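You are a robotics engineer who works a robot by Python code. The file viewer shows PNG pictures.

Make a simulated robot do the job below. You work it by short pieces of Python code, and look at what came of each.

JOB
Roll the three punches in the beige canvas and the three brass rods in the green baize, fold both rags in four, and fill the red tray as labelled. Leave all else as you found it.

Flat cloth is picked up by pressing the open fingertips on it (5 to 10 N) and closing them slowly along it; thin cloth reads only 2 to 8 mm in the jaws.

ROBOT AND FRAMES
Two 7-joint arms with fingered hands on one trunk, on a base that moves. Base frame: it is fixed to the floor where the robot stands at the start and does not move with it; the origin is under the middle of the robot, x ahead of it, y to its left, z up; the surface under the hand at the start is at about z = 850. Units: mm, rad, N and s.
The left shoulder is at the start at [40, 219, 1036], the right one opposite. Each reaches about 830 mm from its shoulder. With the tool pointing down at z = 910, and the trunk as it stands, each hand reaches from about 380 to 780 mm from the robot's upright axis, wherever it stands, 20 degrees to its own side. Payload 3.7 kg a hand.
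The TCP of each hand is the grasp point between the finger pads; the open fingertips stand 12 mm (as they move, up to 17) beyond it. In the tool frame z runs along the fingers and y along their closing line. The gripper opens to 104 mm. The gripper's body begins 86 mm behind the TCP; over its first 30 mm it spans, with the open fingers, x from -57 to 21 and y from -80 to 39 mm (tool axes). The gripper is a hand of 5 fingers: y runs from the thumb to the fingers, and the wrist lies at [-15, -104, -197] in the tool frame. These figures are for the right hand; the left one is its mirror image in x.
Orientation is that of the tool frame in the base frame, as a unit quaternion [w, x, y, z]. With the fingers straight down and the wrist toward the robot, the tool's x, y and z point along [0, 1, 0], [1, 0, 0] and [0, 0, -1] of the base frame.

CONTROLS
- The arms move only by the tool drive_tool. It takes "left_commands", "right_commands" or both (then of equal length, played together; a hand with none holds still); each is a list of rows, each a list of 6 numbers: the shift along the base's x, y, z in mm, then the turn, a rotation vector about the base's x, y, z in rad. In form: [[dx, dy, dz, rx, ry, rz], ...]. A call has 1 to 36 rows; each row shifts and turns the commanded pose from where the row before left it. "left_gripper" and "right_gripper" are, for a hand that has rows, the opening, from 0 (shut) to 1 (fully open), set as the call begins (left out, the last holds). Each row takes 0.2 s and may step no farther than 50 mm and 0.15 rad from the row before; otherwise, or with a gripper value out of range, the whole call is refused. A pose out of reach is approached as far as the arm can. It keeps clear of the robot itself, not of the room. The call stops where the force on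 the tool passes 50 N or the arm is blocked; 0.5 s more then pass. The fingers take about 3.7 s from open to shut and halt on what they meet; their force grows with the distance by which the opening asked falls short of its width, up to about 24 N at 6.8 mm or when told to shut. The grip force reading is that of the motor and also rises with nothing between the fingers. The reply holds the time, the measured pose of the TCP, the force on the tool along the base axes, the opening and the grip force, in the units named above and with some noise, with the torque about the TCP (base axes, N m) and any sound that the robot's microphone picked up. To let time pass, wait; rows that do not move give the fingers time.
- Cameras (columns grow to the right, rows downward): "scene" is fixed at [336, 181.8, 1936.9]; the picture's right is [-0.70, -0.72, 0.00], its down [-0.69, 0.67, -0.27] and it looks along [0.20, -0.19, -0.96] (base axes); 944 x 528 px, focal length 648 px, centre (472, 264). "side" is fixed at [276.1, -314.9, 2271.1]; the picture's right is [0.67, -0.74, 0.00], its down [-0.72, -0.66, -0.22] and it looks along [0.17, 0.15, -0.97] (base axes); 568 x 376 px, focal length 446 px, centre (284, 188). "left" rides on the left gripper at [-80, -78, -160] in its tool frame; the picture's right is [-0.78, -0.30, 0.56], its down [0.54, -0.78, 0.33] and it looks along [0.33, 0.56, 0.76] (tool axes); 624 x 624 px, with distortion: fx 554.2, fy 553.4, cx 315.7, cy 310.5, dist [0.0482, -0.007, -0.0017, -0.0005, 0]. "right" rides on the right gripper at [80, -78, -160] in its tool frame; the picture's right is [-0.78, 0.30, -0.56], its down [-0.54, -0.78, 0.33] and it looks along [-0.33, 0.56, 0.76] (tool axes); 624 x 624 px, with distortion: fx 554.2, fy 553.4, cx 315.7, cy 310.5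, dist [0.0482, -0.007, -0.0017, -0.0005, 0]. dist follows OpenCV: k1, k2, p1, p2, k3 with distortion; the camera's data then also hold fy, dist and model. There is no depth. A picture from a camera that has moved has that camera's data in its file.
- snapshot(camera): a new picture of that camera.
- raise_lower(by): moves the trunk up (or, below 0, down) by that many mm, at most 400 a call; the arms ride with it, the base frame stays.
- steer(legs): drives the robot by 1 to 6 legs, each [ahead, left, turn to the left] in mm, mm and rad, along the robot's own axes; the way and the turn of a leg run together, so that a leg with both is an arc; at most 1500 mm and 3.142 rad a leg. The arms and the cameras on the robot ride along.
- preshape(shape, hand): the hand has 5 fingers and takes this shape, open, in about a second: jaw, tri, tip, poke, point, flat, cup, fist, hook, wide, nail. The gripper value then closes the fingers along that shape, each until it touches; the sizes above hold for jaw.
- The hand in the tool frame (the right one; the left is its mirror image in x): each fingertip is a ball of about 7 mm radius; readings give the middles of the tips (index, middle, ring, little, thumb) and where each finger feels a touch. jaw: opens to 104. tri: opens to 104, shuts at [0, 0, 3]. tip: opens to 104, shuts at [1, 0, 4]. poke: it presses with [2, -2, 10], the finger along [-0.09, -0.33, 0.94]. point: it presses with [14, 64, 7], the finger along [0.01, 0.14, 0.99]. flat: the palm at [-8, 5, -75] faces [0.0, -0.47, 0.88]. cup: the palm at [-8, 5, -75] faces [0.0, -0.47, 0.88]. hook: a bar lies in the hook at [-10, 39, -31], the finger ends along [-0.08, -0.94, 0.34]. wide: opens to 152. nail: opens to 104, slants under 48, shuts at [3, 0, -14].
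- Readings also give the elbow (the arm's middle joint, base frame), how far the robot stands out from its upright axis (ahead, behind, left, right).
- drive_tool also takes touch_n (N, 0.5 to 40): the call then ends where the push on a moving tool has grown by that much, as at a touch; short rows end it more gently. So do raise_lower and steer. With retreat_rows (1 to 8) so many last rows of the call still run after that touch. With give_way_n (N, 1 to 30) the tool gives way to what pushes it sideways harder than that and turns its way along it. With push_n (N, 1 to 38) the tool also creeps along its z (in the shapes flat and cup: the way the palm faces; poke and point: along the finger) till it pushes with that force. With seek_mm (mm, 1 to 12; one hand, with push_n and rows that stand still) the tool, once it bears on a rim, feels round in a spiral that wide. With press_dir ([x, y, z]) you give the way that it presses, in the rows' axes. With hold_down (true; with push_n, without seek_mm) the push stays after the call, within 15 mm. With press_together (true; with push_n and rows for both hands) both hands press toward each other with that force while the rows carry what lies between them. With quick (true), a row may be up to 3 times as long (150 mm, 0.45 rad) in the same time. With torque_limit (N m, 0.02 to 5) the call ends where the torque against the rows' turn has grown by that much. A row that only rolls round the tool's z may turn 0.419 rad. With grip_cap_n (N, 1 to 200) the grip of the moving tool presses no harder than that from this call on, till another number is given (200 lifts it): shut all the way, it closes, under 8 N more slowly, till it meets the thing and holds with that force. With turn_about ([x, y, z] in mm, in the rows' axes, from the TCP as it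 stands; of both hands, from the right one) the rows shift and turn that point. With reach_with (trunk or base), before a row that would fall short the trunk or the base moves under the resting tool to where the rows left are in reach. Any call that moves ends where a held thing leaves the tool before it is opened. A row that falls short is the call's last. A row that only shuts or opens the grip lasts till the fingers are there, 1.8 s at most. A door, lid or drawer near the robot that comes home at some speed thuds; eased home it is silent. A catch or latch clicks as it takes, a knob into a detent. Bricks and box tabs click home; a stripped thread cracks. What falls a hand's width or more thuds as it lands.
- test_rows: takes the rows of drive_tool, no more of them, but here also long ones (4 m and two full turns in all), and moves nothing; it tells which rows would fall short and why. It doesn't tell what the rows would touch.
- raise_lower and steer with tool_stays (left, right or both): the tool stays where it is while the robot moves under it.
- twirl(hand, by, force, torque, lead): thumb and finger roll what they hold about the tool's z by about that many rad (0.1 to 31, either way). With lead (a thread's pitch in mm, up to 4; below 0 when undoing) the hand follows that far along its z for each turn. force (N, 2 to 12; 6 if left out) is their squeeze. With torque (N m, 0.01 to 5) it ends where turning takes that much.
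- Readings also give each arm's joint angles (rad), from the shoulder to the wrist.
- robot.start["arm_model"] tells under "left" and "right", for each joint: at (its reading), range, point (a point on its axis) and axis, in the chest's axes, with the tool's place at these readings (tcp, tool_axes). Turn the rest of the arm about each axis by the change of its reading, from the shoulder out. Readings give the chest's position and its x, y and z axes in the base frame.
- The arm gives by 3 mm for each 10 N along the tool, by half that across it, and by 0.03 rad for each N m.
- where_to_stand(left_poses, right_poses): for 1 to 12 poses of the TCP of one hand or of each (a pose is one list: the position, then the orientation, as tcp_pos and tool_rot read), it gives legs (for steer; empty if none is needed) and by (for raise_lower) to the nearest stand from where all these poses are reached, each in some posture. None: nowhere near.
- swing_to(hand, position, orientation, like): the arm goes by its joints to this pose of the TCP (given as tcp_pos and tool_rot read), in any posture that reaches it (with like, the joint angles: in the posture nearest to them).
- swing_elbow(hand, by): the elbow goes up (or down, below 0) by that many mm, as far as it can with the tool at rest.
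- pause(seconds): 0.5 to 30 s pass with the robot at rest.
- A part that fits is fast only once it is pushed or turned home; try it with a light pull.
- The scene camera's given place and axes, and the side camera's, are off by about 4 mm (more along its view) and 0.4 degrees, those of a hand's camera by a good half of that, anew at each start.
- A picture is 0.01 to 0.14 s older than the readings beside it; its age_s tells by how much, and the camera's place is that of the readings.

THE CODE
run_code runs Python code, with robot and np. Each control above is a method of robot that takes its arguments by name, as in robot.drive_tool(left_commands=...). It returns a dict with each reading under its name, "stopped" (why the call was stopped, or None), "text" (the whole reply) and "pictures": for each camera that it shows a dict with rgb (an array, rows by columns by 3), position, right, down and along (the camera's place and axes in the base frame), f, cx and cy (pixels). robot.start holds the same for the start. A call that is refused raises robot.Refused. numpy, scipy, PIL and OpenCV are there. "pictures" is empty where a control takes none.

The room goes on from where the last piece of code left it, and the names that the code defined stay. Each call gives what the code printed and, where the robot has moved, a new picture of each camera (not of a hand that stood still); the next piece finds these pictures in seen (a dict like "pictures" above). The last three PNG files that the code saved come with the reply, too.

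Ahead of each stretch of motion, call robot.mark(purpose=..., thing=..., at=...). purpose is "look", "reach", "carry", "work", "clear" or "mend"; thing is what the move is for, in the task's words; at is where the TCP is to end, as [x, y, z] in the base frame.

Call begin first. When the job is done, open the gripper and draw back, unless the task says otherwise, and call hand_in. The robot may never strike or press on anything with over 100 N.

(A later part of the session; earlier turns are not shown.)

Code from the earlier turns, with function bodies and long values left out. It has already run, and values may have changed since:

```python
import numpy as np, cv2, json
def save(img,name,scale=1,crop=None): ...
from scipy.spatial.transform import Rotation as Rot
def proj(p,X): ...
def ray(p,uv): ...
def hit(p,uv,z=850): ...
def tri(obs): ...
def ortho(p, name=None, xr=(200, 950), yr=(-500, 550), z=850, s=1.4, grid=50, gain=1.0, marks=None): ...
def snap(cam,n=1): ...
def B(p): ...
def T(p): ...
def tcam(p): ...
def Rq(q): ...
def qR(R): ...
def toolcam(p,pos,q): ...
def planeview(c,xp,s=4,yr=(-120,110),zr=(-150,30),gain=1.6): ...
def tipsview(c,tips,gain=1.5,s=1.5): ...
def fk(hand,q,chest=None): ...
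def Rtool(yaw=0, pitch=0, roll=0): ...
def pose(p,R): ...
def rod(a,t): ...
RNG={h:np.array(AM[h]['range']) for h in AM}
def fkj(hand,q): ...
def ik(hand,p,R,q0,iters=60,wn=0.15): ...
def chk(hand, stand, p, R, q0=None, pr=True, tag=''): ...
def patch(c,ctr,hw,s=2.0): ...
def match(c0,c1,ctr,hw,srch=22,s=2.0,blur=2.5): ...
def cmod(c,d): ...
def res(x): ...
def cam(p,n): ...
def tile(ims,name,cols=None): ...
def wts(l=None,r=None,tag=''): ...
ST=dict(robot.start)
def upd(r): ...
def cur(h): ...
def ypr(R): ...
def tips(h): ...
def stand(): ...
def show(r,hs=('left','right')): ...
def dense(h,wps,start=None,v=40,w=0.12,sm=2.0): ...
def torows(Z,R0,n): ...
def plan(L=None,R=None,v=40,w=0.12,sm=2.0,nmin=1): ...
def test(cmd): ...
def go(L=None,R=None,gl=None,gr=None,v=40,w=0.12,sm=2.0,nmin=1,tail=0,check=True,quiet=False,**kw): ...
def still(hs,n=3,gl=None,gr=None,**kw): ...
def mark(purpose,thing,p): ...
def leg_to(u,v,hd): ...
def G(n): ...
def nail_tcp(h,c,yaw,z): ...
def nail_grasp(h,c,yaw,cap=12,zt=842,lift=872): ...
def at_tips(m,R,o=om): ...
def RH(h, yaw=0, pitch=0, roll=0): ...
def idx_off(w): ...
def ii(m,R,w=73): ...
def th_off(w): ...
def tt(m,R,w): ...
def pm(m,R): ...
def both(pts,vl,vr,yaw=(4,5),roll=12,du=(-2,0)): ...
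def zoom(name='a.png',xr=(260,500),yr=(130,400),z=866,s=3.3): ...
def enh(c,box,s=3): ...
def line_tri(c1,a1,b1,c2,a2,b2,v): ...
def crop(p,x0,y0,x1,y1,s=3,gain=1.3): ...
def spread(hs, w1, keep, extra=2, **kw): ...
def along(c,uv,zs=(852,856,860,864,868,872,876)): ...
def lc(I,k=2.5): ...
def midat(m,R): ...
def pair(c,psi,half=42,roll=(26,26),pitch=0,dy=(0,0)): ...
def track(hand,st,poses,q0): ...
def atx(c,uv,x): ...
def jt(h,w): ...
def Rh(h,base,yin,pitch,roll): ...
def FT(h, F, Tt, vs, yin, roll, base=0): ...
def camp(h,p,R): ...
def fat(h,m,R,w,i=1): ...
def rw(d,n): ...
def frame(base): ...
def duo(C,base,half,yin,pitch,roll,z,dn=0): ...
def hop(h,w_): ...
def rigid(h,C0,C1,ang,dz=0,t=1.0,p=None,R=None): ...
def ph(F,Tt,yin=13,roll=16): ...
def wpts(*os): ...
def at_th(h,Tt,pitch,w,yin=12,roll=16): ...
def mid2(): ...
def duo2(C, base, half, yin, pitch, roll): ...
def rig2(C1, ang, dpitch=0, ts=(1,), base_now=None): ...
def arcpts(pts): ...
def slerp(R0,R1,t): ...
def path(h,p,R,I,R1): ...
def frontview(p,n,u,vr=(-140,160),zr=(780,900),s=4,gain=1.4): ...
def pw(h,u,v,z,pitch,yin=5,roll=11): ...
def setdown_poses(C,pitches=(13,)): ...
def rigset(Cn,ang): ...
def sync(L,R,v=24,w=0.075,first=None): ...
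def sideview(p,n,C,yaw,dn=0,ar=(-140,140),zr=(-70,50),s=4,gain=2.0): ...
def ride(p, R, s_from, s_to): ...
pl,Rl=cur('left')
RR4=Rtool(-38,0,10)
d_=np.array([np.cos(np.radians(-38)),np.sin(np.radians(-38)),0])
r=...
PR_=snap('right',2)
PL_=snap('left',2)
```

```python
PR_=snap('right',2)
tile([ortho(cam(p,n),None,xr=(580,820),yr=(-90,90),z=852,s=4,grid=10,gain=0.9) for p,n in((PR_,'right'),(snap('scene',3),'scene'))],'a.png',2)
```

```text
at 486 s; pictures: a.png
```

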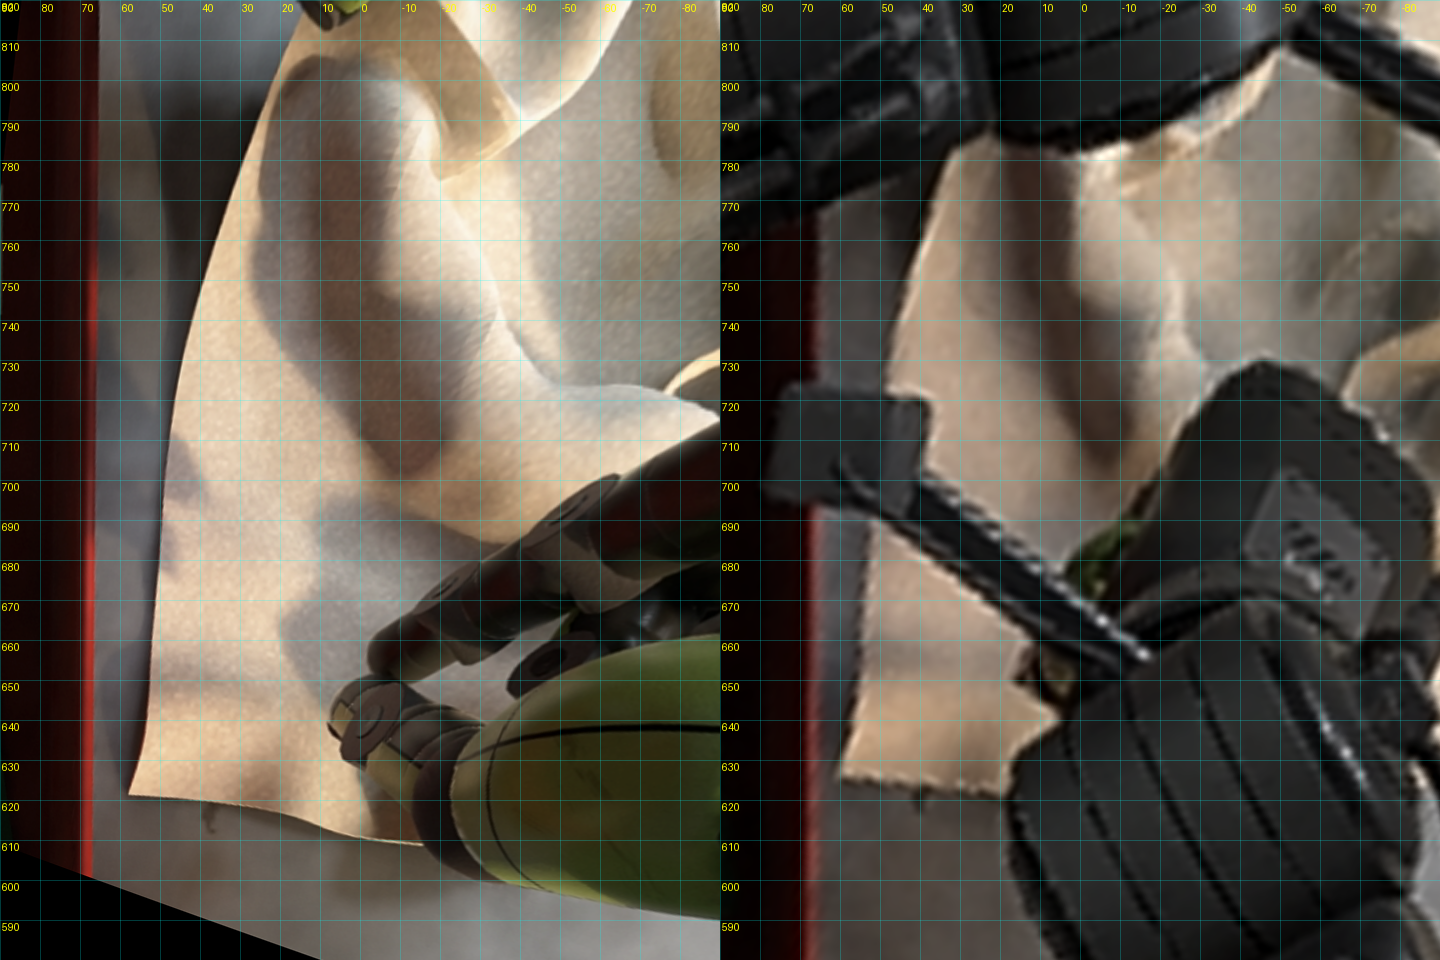

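```python
pl,Rl=cur('left'); pr_,Rr=cur('right')
RR4=Rtool(-22,-1,4); pR=np.array([657.5,34,866.])
mark('mend','white rag',pR)
r=go(R=[(np.array([652,10,925]),RR4)],v=14,w=0.08,sm=1.2,quiet=True)
r=upd(robot.preshape(shape='tri',hand='right')); print(ST['right_fingertips'])
r=go(L=[(pl+[-8,0,-6],Rl,-11)],R=[(pR+[-2,-14,32],RR4,-6),(pR,RR4,-5)],gr=46/104,sm=1.3)
print(np.round(tips('right'),1)); print(ST['right_fingertips'])
PR_=snap('right',2)
tile([ortho(cam(PR_,'right'),None,xr=(600,720),yr=(-30,90),z=852,s=6,grid=10,gain=1.0,marks=tips('right')[[0,1,4]])],'a.png',1)
```

```text
[[8.0, 56.9, 3.4], [-9.4, 50.4, 3.8], [-24.9, -6.7, -56.3], [-36.9, -7.3, -62.4], [0.1, -59.7, 1.8]]
t 491.7 stopped None stand [ 159.  294.  -42. 1160.] {"left joints allow a turn about the tool's z of": [1.396, -1.047], "right joints allow a turn about the tool's z of": [0.698, -1.396]}
  left [790.5  20.6 885.8] ypr [-27.   0.   6.] F [ 0.6  0.4 -0.2] M [-0.04  0.09 -0.06] w 0.0 gf 6.7 el [ 605.  337. 1020.] q [ 1.03  0.4  -0.84  1.27  0.39 -1.46  0.77]
  right [657.   34.1 866.1] ypr [-22.   -1.1   3.7] F [-0.1 -0.5  0.3] M [0.05 0.   0.04] w 46.2 gf 0.0 el [ 286.  -81. 1064.] q [ 1.25 -0.02 -1.44  1.25  0.74 -1.18  1.02]
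[[ 6.884e+02  3.150e+01  8.622e+02]
 [ 6.810e+02  1.500e+01  8.612e+02]
 [ 6.403e+02  1.010e+01  9.192e+02]
 [ 6.361e+02 -2.000e-01  9.257e+02]
 [ 6.277e+02  4.560e+01  8.638e+02]]
[[9.1, 30.1, 3.9], [-9.0, 29.5, 3.8], [-25.0, -7.5, -54.7], [-35.7, -7.7, -61.9], [-0.5, -31.4, 2.9]]
at 492 s; pictures: scene, right, left, side, a.png
```

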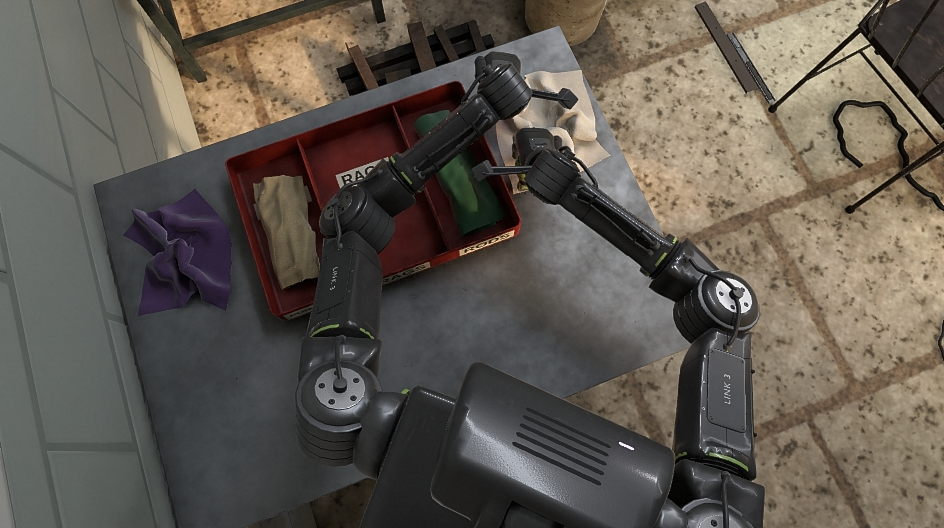

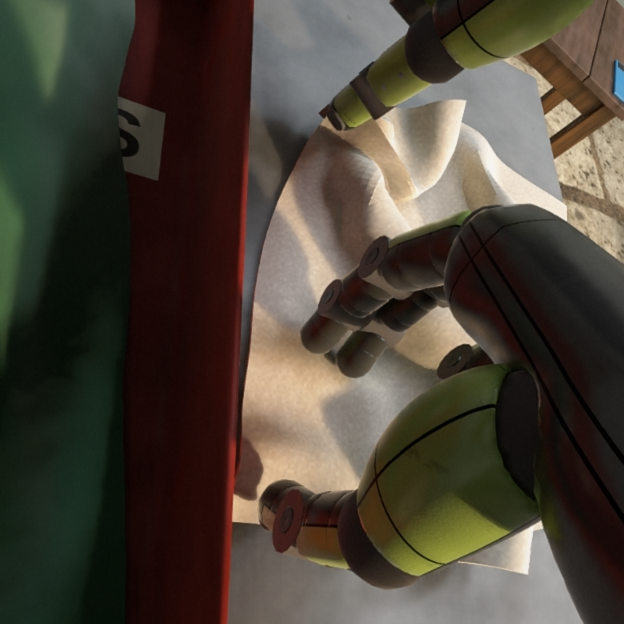

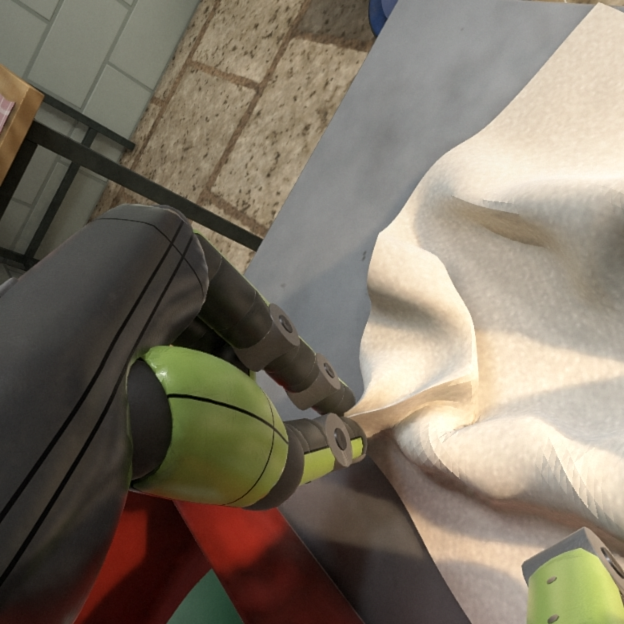

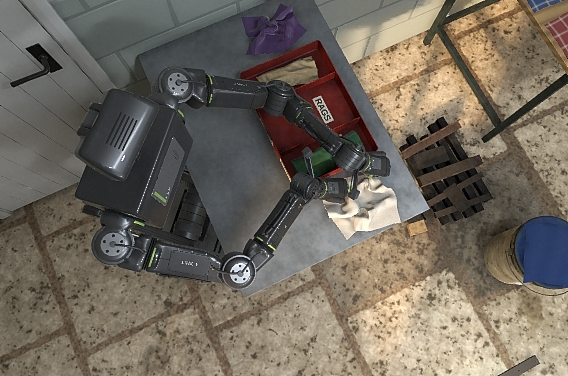

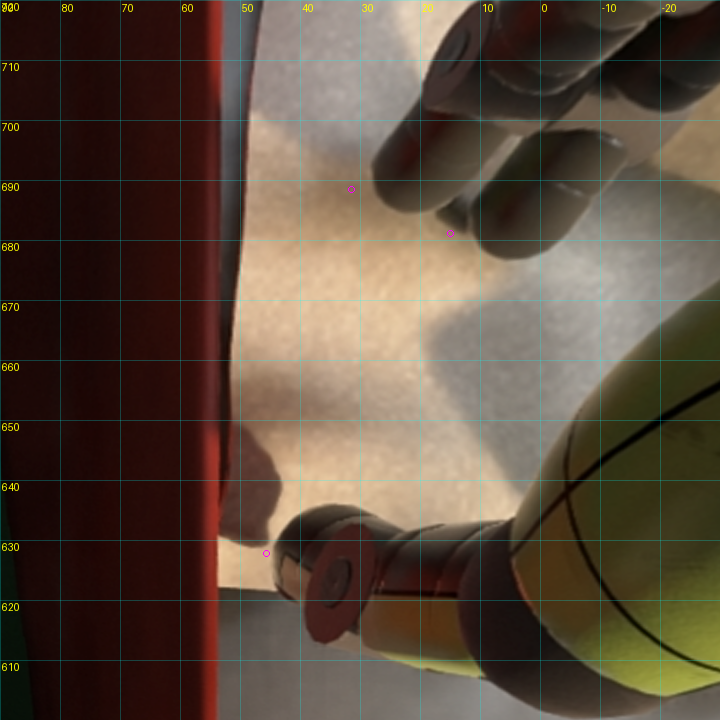

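```python
import inspect
ps={n:snap(n,2) for n in ('scene','side','left','right')}
tile([ortho(cam(ps[n],n),None,xr=(240,930),yr=(-170,780),z=852,s=1.0,grid=50,gain=1.3) for n in('scene','side')],'a.png',2)
tile([crop(ps[n],0,0,624,624,1.5) for n in('left','right')],'b.png',2)
tile([ortho(cam(ps[n],n),None,xr=(590,850),yr=(-160,110),z=852,s=3.3,grid=20,gain=1.3,marks=[tips('right')[i] for i in (0,1,4)]) for n in('side','right')],'c.png',2)
print(np.round(tips('right'),1)); print(np.round(tips('left'),1)); show({})
```

```text
[[ 6.884e+02  3.150e+01  8.622e+02]
 [ 6.810e+02  1.500e+01  8.612e+02]
 [ 6.403e+02  1.010e+01  9.192e+02]
 [ 6.361e+02 -2.000e-01  9.257e+02]
 [ 6.277e+02  4.560e+01  8.638e+02]]
[[790.5  16.9 881.3]
 [789.9  24.1 945.6]
 [795.6  38.3 955.2]
 [799.6  49.2 960.5]
 [781.   26.  881.5]]
t 491.7 stopped None stand [ 159.  294.  -42. 1160.] {}
  left [790.5  20.6 885.8] ypr [-27.   0.   6.] F [ 0.6  0.4 -0.2] M [-0.04  0.09 -0.06] w 0.0 gf 6.7 el [ 605.  337. 1020.] q [ 1.03  0.4  -0.84  1.27  0.39 -1.46  0.77]
  right [657.   34.1 866.1] ypr [-22.   -1.1   3.7] F [-0.1 -0.5  0.3] M [0.05 0.   0.04] w 46.2 gf 0.0 el [ 286.  -81. 1064.] q [ 1.25 -0.02 -1.44  1.25  0.74 -1.18  1.02]
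at 492 s; pictures: a.png, b.png, c.png
```

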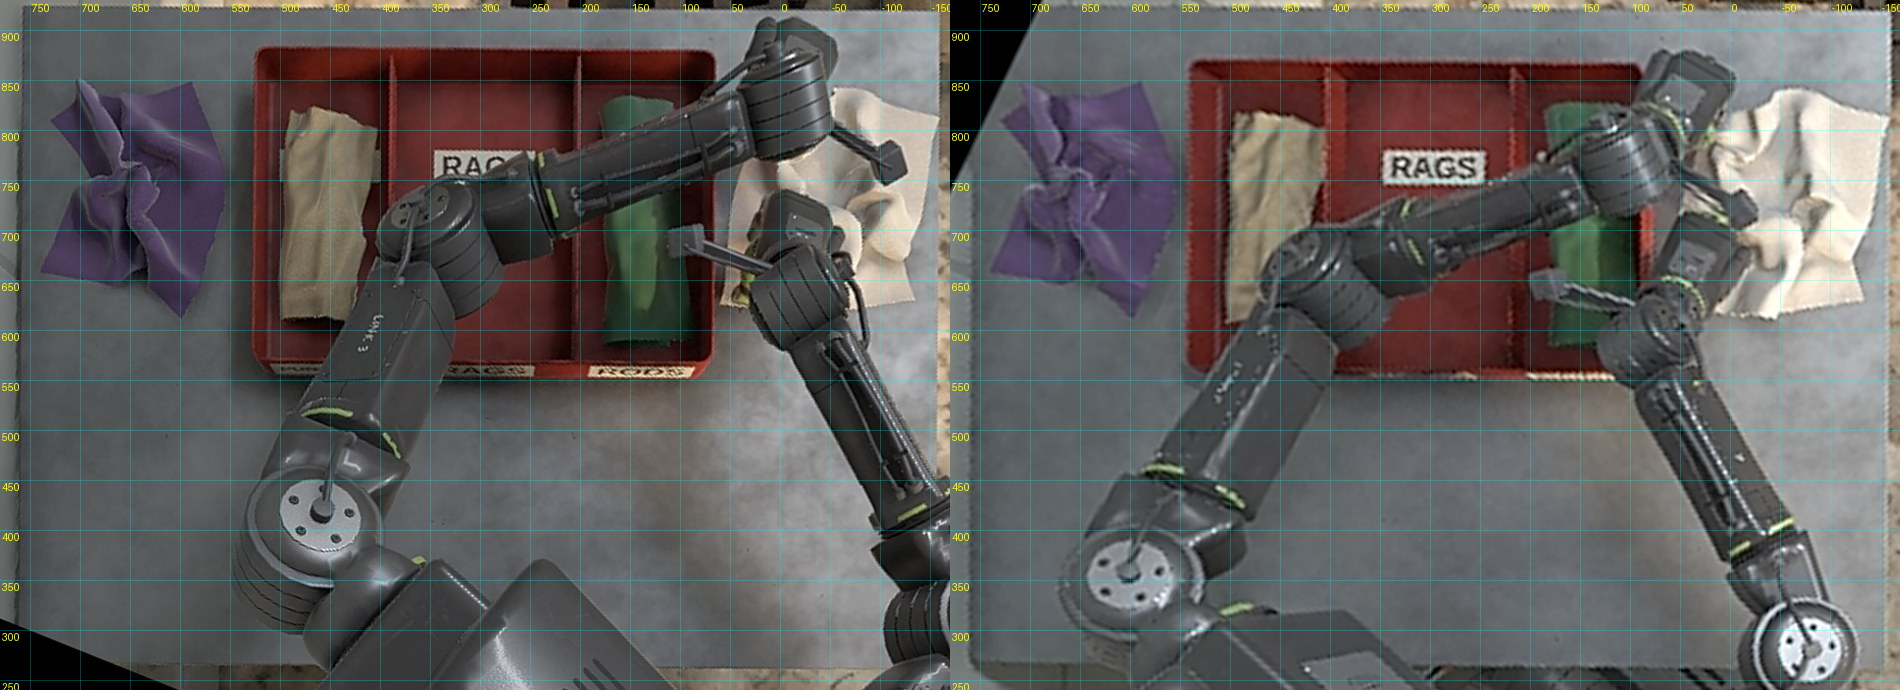

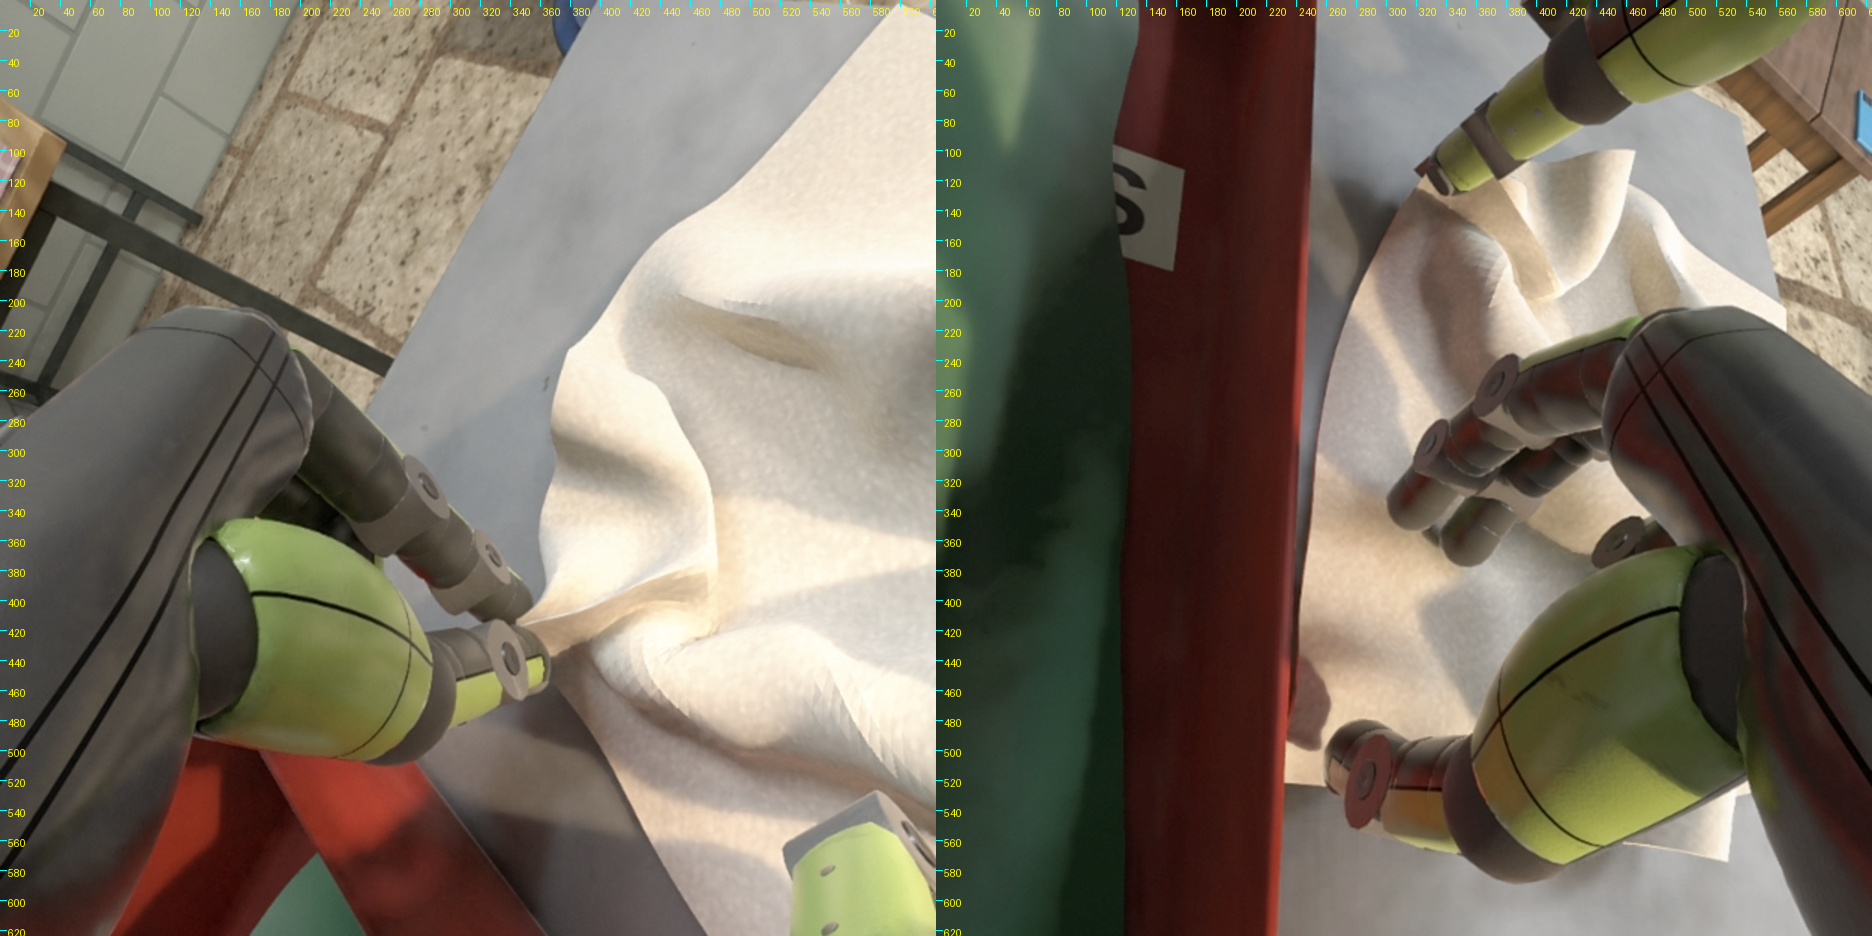

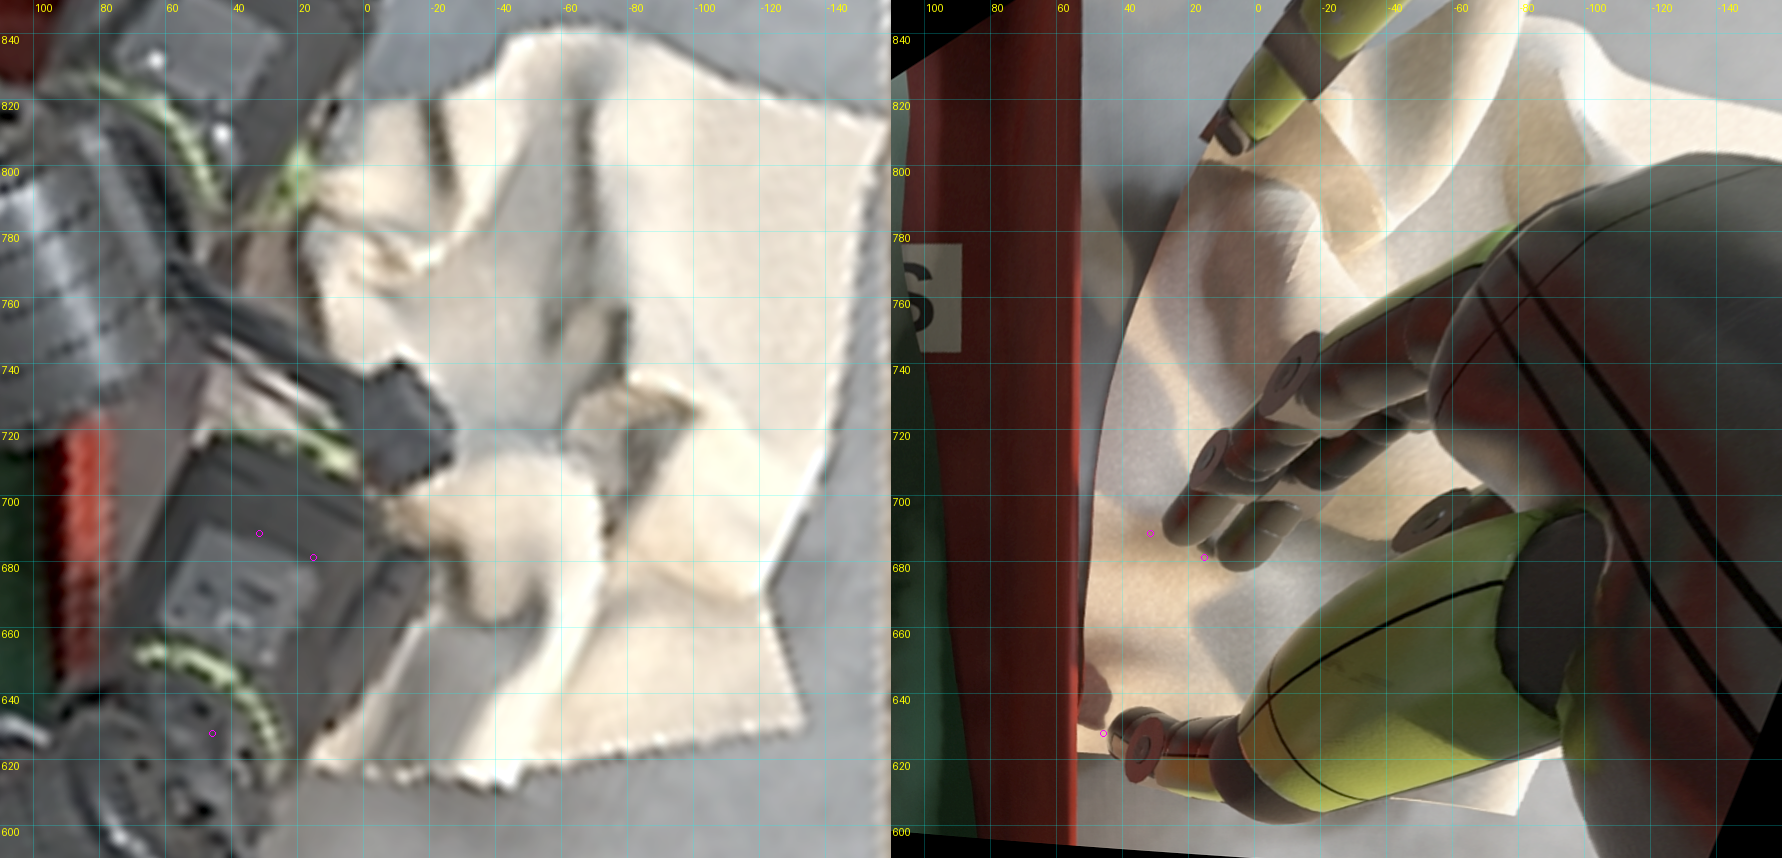

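```python
p,R=cur('right')
mark('reach','white rag',(660,34,860))
r=upd(robot.drive_tool(right_commands=rw((3,0,-3.0),1)+[[0.]*6]*5,push_n=5,press_dir=[0,0,-1]))
show(r,['right']); print(np.round(tips('right'),1)); print({k:v for k,v in ST.items() if 'touch' in k})
pr=snap('right',2)
tile([crop(pr,200,250,520,570,3)],'b.png',1)
```

```text
t 493.1 stopped None stand [ 159.  294.  -42. 1160.] {'left_mean force': [0.55, 0.19, -0.27], 'right_mean force': [-1.35, -0.37, 4.91], "right joints allow a turn about the tool's z of": [0.698, -1.396]}
  right [661.   33.6 861.8] ypr [-22.1  -0.5   3.7] F [-1.6 -0.3  6.3] M [-0.09 -0.17  0.01] w 45.8 gf 0.1 el [ 287.  -77. 1062.] q [ 1.25 -0.03 -1.44  1.23  0.73 -1.16  1.01]
[[ 6.924e+02  3.100e+01  8.582e+02]
 [ 6.852e+02  1.570e+01  8.569e+02]
 [ 6.438e+02  9.900e+00  9.148e+02]
 [ 6.395e+02 -4.000e-01  9.213e+02]
 [ 6.318e+02  4.520e+01  8.592e+02]]
{'right_touch': [None, None, None, None, [-5.6, -32.0, 11.1]], 'left_touch': [None, None, None, None, [-3.2, -14.1, 12.8]]}
at 493 s; pictures: scene, right, side, b.png
```

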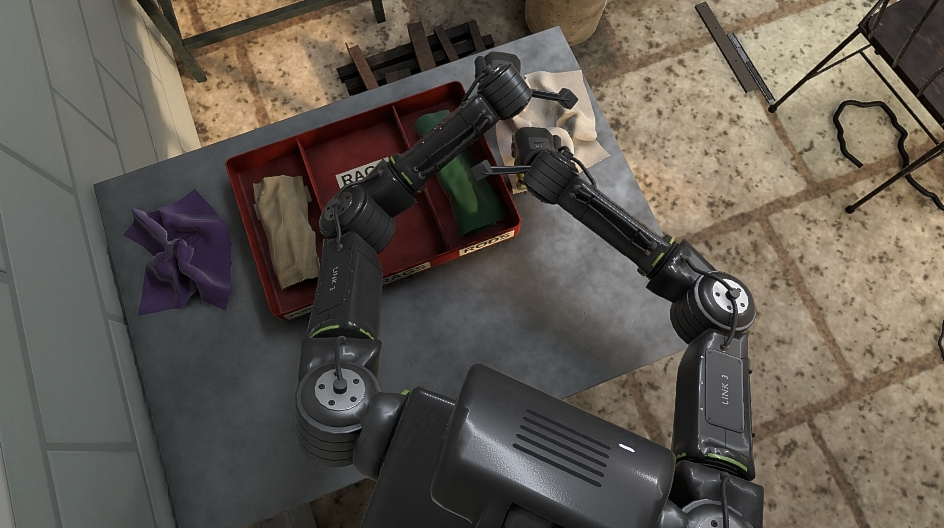

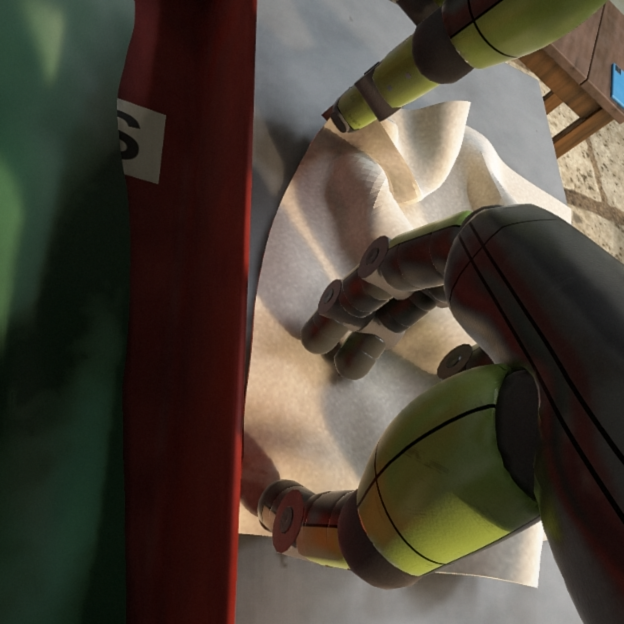

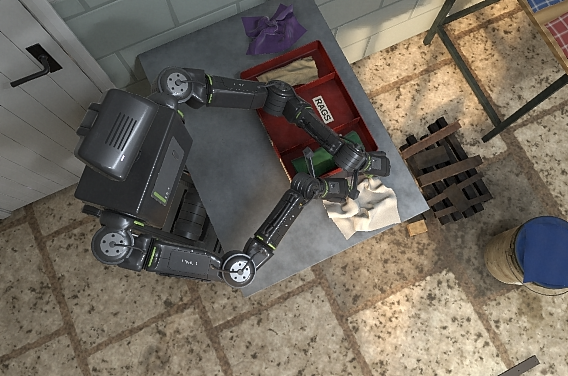

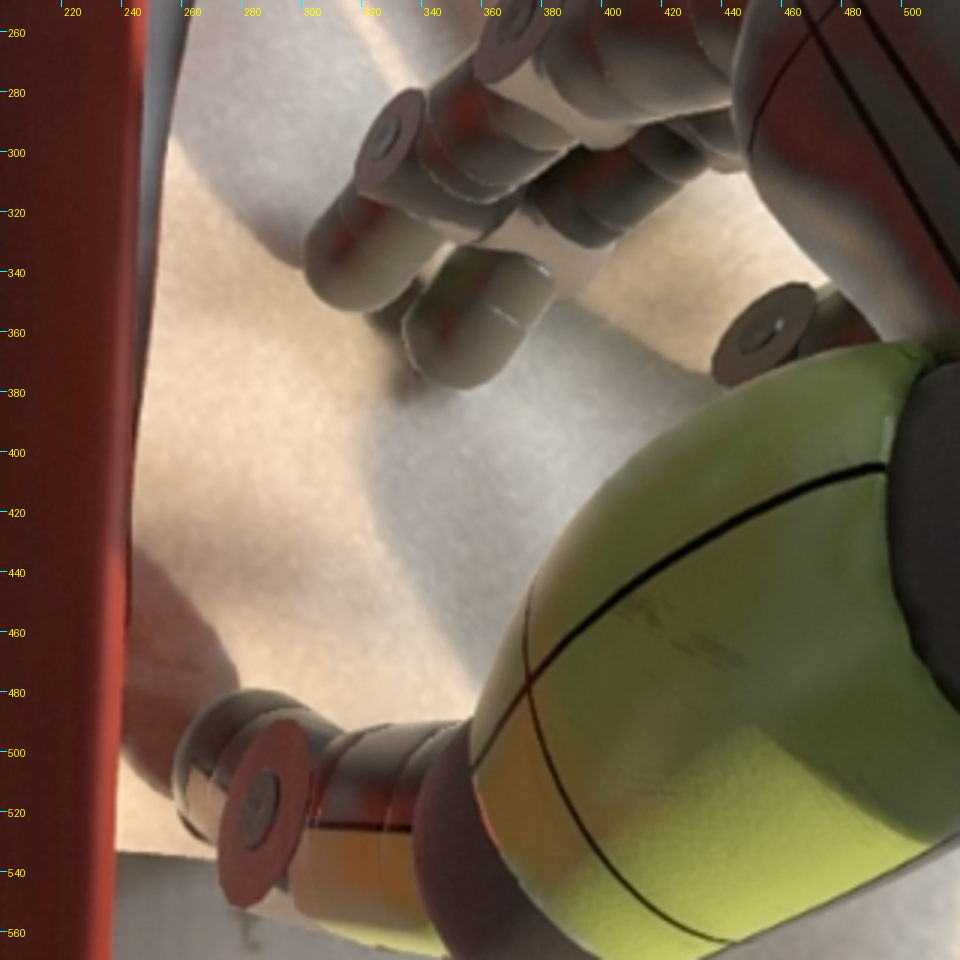

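```python
p,R=cur('right')
R1=Rtool(-22,-3.0,1.5)
rv=Rot.from_matrix(R1@R.T).as_rotvec()
rows=[list(map(float,np.r_[B([0,0,-0.3]),B(rv/2)]))]*2+[[0.]*6]*3
r=upd(robot.drive_tool(right_commands=rows,push_n=6,press_dir=[0,0,-1]))
show(r,['right']); print(np.round(tips('right'),1)); print({k:v for k,v in ST.items() if 'touch' in k})
```

```text
t 494.4 stopped None stand [ 159.  294.  -42. 1160.] {'left_mean force': [0.56, 0.19, -0.29], 'right_mean force': [-1.22, 0.66, 6.88], "right joints allow a turn about the tool's z of": [0.524, -1.222]}
  right [661.1  34.2 863.2] ypr [-22.1  -3.    1.7] F [-1.4  0.3  6.9] M [-0.12 -0.17  0.  ] w 46.2 gf 0.1 el [ 296.  -69. 1068.] q [ 1.26 -0.06 -1.44  1.17  0.77 -1.2   0.96]
[[692.2  31.5 858. ]
 [685.4  15.  857.6]
 [646.8  11.3 917.5]
 [642.9   1.2 924.4]
 [631.7  45.7 862. ]]
{'right_touch': [None, None, None, None, [-5.6, -32.0, 11.1]], 'left_touch': [None, None, None, None, [-3.2, -14.1, 12.8]]}
at 494 s; pictures: scene, side
```

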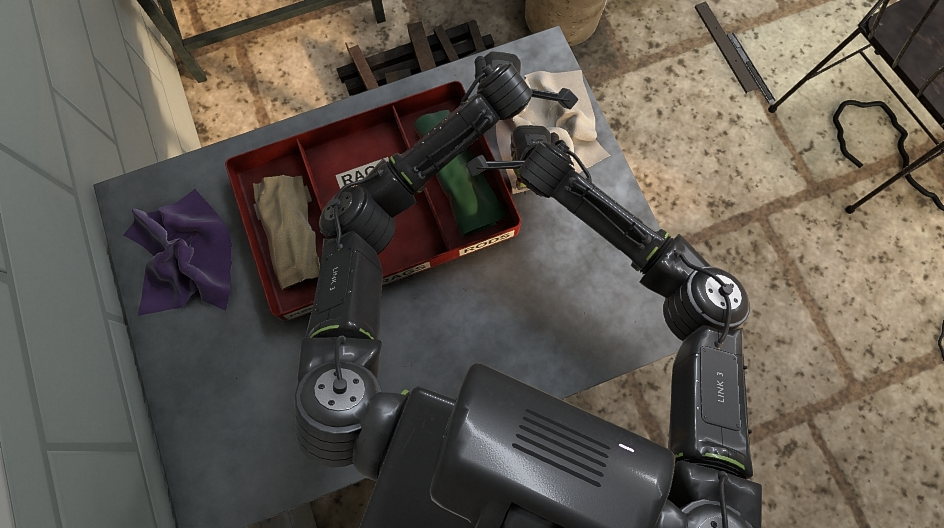

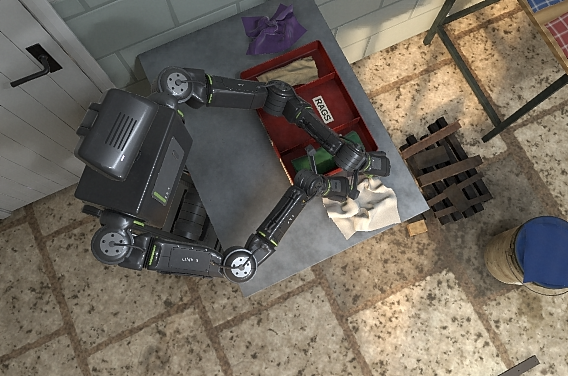

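```python
p,R=cur('right')
R1=Rtool(-22,1.3,1.0)
rv=Rot.from_matrix(R1@R.T).as_rotvec()
for k in ('right_touch','left_touch'): ST.pop(k,None)
rows=[list(map(float,np.r_[B([0,0,-0.9]),B(rv/2)]))]*2+[[0.]*6]*4
r=upd(robot.drive_tool(right_commands=rows,push_n=6,press_dir=[0,0,-1]))
show(r,['right']); print(np.round(tips('right'),1)); print({k:v for k,v in ST.items() if 'touch' in k}); print(r['text'][-900:])
```

```text
t 496.1 stopped None stand [ 159.  294.  -42. 1160.] {'left_mean force': [0.53, 0.2, -0.3], 'right_mean force': [-0.79, -0.21, 5.6], "right joints allow a turn about the tool's z of": [0.698, -1.396]}
  right [660.8  35.  861.6] ypr [-21.7   1.    0.9] F [-0.1 -0.7  5.5] M [0.04 0.01 0.04] w 46.5 gf 0.1 el [ 290.  -75. 1063.] q [ 1.25 -0.04 -1.46  1.24  0.68 -1.18  1.03]
[[692.2  32.3 858.4]
 [686.8  16.5 858.4]
 [643.4  14.  915.7]
 [639.1   4.1 922.8]
 [631.5  46.1 858.1]]
{}
t_joint angles: [1.035, 0.401, -0.84, 1.269, 0.394, -1.456, 0.77]
left_elbow: [687.0, 82.9, 1019.8]
right_tcp_pos: [625.0, -217.3, 861.6]
right_tool_rot: [0.005, 0.92, 0.392, 0.011]
right_force: [-0.4, -0.6, 5.5]
right_mean force: [-0.79, -0.21, 5.6]
right_moment: [0.04, -0.01, 0.04]
right_grip_width: 46.5
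right_grasp_force: 0.1
right_shape: tri
right_fingertips: [[9.1, 30.1, 3.9], [-7.6, 30.9, 3.6], [-25.0, -7.5, -54.7], [-35.7, -7.7, -61.9], [-0.5, -31.4, 2.9]]
right_joint angles: [1.251, -0.038, -1.464, 1.244, 0.682, -1.18, 1.03]
right_elbow: [239.9, -179.2, 1063.1]
right joints allow a turn about the tool's z of: [0.698, -1.396]
trunk travel left (down, up): [-398.0, 74.0]
robot x, y, heading: [257.9, 212.0, -1.113]
stands out: [700.0, 340.0, 410.0, 270.0]
chest position: [260.9, 207.6, 1160.0]
chest axes: [[0.4397, -0.8981, -0.0027], [0.8981, 0.4397, -0.0011], [0.0022, -0.002, 1.0]]
at 496 s; pictures: scene, right, side
```

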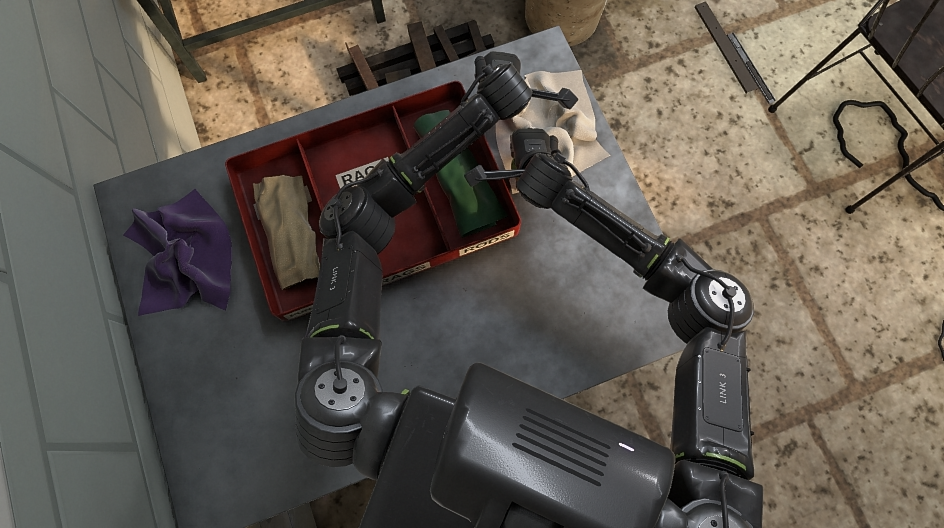

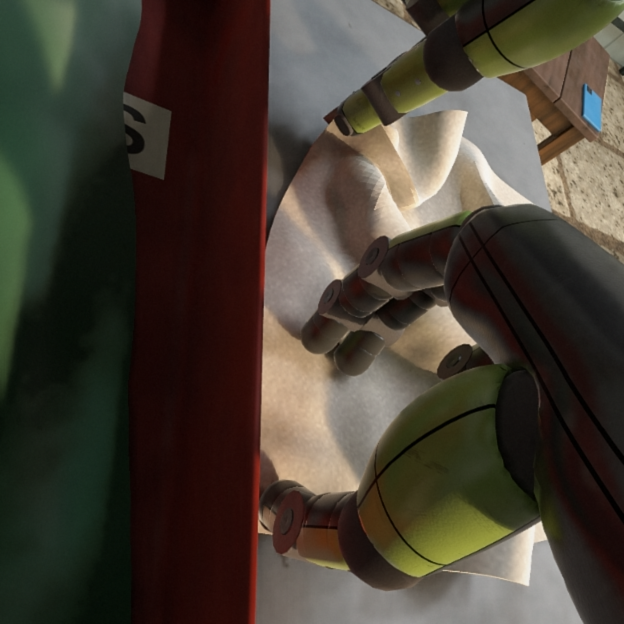

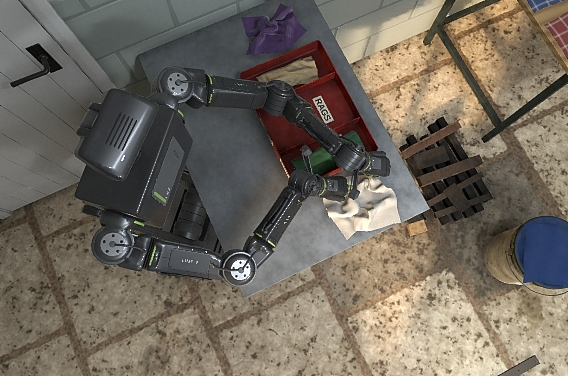

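```python
p,R=cur('right')
d=R[:,1].copy(); d[2]=0
mark('reach','white rag',p+10*d)
r=upd(robot.drive_tool(right_commands=rw(10*d,8)+[[0.]*6]*4,right_gripper=0,grip_cap_n=18,push_n=5.5,press_dir=[0,0,-1]))
show(r); print(np.round(tips('right'),1)); print({k:v for k,v in ST.items() if 'touch' in k})
pr=snap('right',2)
tile([crop(pr,200,250,520,570,3)],'b.png',1)
```

```text
t 499.1 stopped None stand [ 159.  294.  -42. 1160.] {'left_mean force': [0.5, 0.18, -0.31], 'right_mean force': [-0.84, 0.35, 5.4], "right joints allow a turn about the tool's z of": [0.698, -1.222]}
  left [790.4  20.7 886.2] ypr [-27.   0.   6.] F [ 0.5  0.4 -0.5] M [-0.06  0.05 -0.06] w 0.0 gf 6.7 el [ 605.  336. 1020.] q [ 1.03  0.4  -0.84  1.27  0.39 -1.46  0.77]
  right [669.8  30.2 862.3] ypr [-21.7   1.    0.9] F [-1.3 -0.1  5.3] M [ 0.02 -0.03  0.02] w 0.0 gf 17.7 el [ 294.  -69. 1065.] q [ 1.26 -0.06 -1.46  1.19  0.7  -1.16  1.  ]
[[675.3  38.7 859.8]
 [668.5  23.  857.3]
 [652.4   9.1 924.4]
 [648.4  -1.2 929.7]
 [658.7  33.1 858.3]]
{}
at 499 s; pictures: scene, right, side, b.png
```

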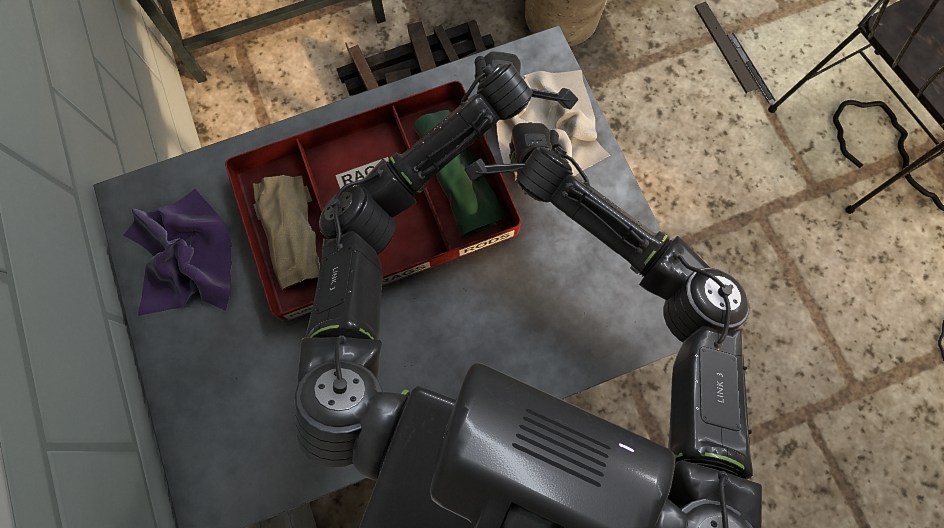

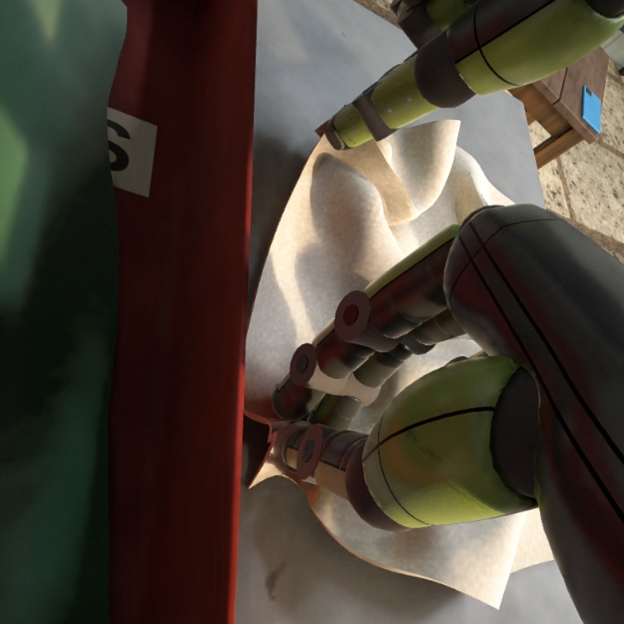

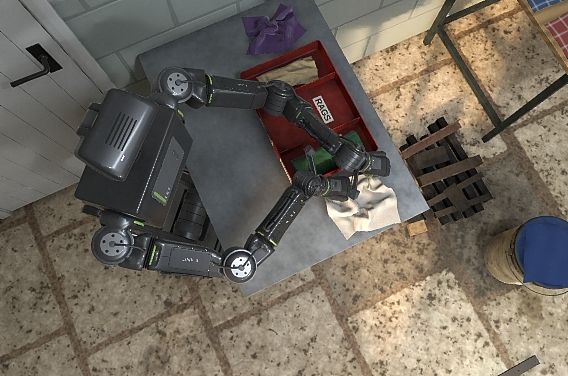

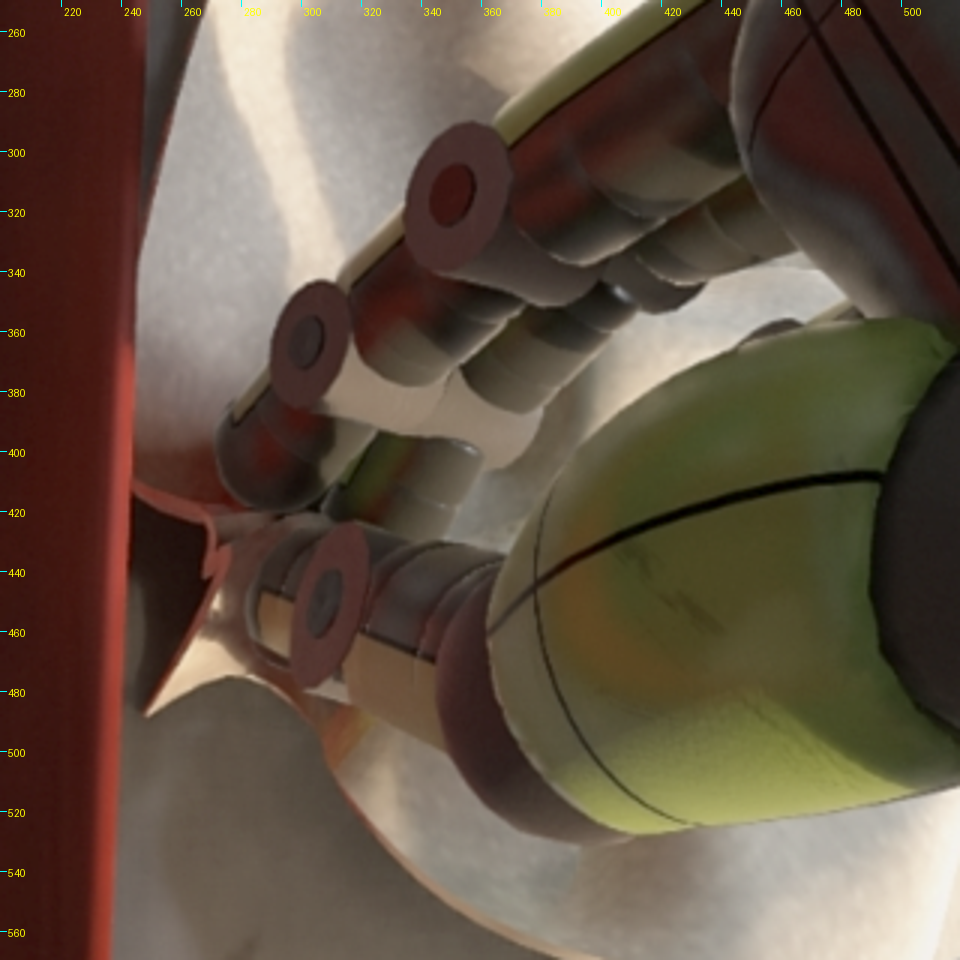

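```python
pl,Rl=cur('left'); pr_,Rr=cur('right')
qL=np.array(ST['left_joint angles']); qR=np.array(ST['right_joint angles']); st=stand()
for dz,dv,du,pit in [(50,-10,0,0),(120,-40,0,0),(200,-50,0,5),(260,-50,0,10),(260,-50,-30,15),(260,-30,-40,20)]:
    for h,p,R,q,y in(('left',pl,Rl,qL,(-27,pit,6)),('right',pr_,Rr,qR,(-22,pit,1))):
        chk(h,st,(p[0]+du,25+dv,862+dz),Rtool(*y),q0=q,tag=str((dz,dv,du,pit)))
print(np.round(RNG['left'].T,2)); print(np.round(RNG['right'].T,2))
```

```text
(50, -10, 0, 0) left err 0.0 0.00 q [ 1.13  0.41 -0.94  1.24  0.49 -1.46  0.8 ] margin 0.55 j6 elbow [ 615.  332. 1046.]
(50, -10, 0, 0) right err 0.0 0.00 q [ 1.36 -0.04 -1.43  1.19  0.82 -1.2   0.95] margin 0.36 j2 elbow [ 297.  -80. 1098.]
(120, -40, 0, 0) left err 0.0 0.00 q [ 1.31  0.33 -0.97  1.11  0.56 -1.52  0.76] margin 0.48 j6 elbow [ 616.  297. 1094.]
(120, -40, 0, 0) right err 0.0 0.00 q [ 1.5   0.01 -1.39  1.17  0.97 -1.25  0.86] margin 0.41 j2 elbow [ 293.  -95. 1142.]
(200, -50, 0, 5) left err 0.0 0.00 q [ 1.45  0.32 -1.    1.11  0.58 -1.58  0.77] margin 0.43 j6 elbow [ 619.  289. 1137.]
(200, -50, 0, 5) right err 0.0 0.00 q [ 1.63  0.04 -1.35  1.22  1.01 -1.29  0.86] margin 0.44 j2 elbow [ 285. -104. 1183.]
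(260, -50, 0, 10) left err 0.0 0.00 q [ 1.55  0.32 -1.01  1.14  0.58 -1.6   0.77] margin 0.40 j6 elbow [ 620.  290. 1166.]
(260, -50, 0, 10) right err 0.0 0.00 q [ 1.72  0.06 -1.32  1.25  1.02 -1.3   0.87] margin 0.46 j2 elbow [ 279. -105. 1213.]
(260, -50, -30, 15) left err 0.0 0.00 q [ 1.53  0.37 -1.07  1.35  0.55 -1.65  0.92] margin 0.36 j6 elbow [ 627.  303. 1158.]
(260, -50, -30, 15) right err 0.0 0.00 q [ 1.69  0.18 -1.32  1.51  0.92 -1.32  1.  ] margin 0.58 j2 elbow [ 253. -134. 1203.]
(260, -30, -40, 20) left err 0.0 0.00 q [ 1.49  0.46 -1.09  1.55  0.49 -1.68  0.99] margin 0.33 j6 elbow [ 636.  328. 1148.]
(260, -30, -40, 20) right err 0.0 0.00 q [ 1.67  0.2  -1.34  1.65  0.81 -1.34  1.13] margin 0.60 j2 elbow [ 248. -139. 1198.]
[[-1.15 -0.4  -2.57  0.03 -2.86 -2.01 -3.  ]
 [ 2.97  2.57  2.57  2.51  2.86  2.01  3.  ]]
[[-1.15 -0.4  -2.57  0.03 -2.86 -2.01 -3.  ]
 [ 2.97  2.57  2.57  2.51  2.86  2.01  3.  ]]
at 499 s; pictures: none, as the robot has not moved
```

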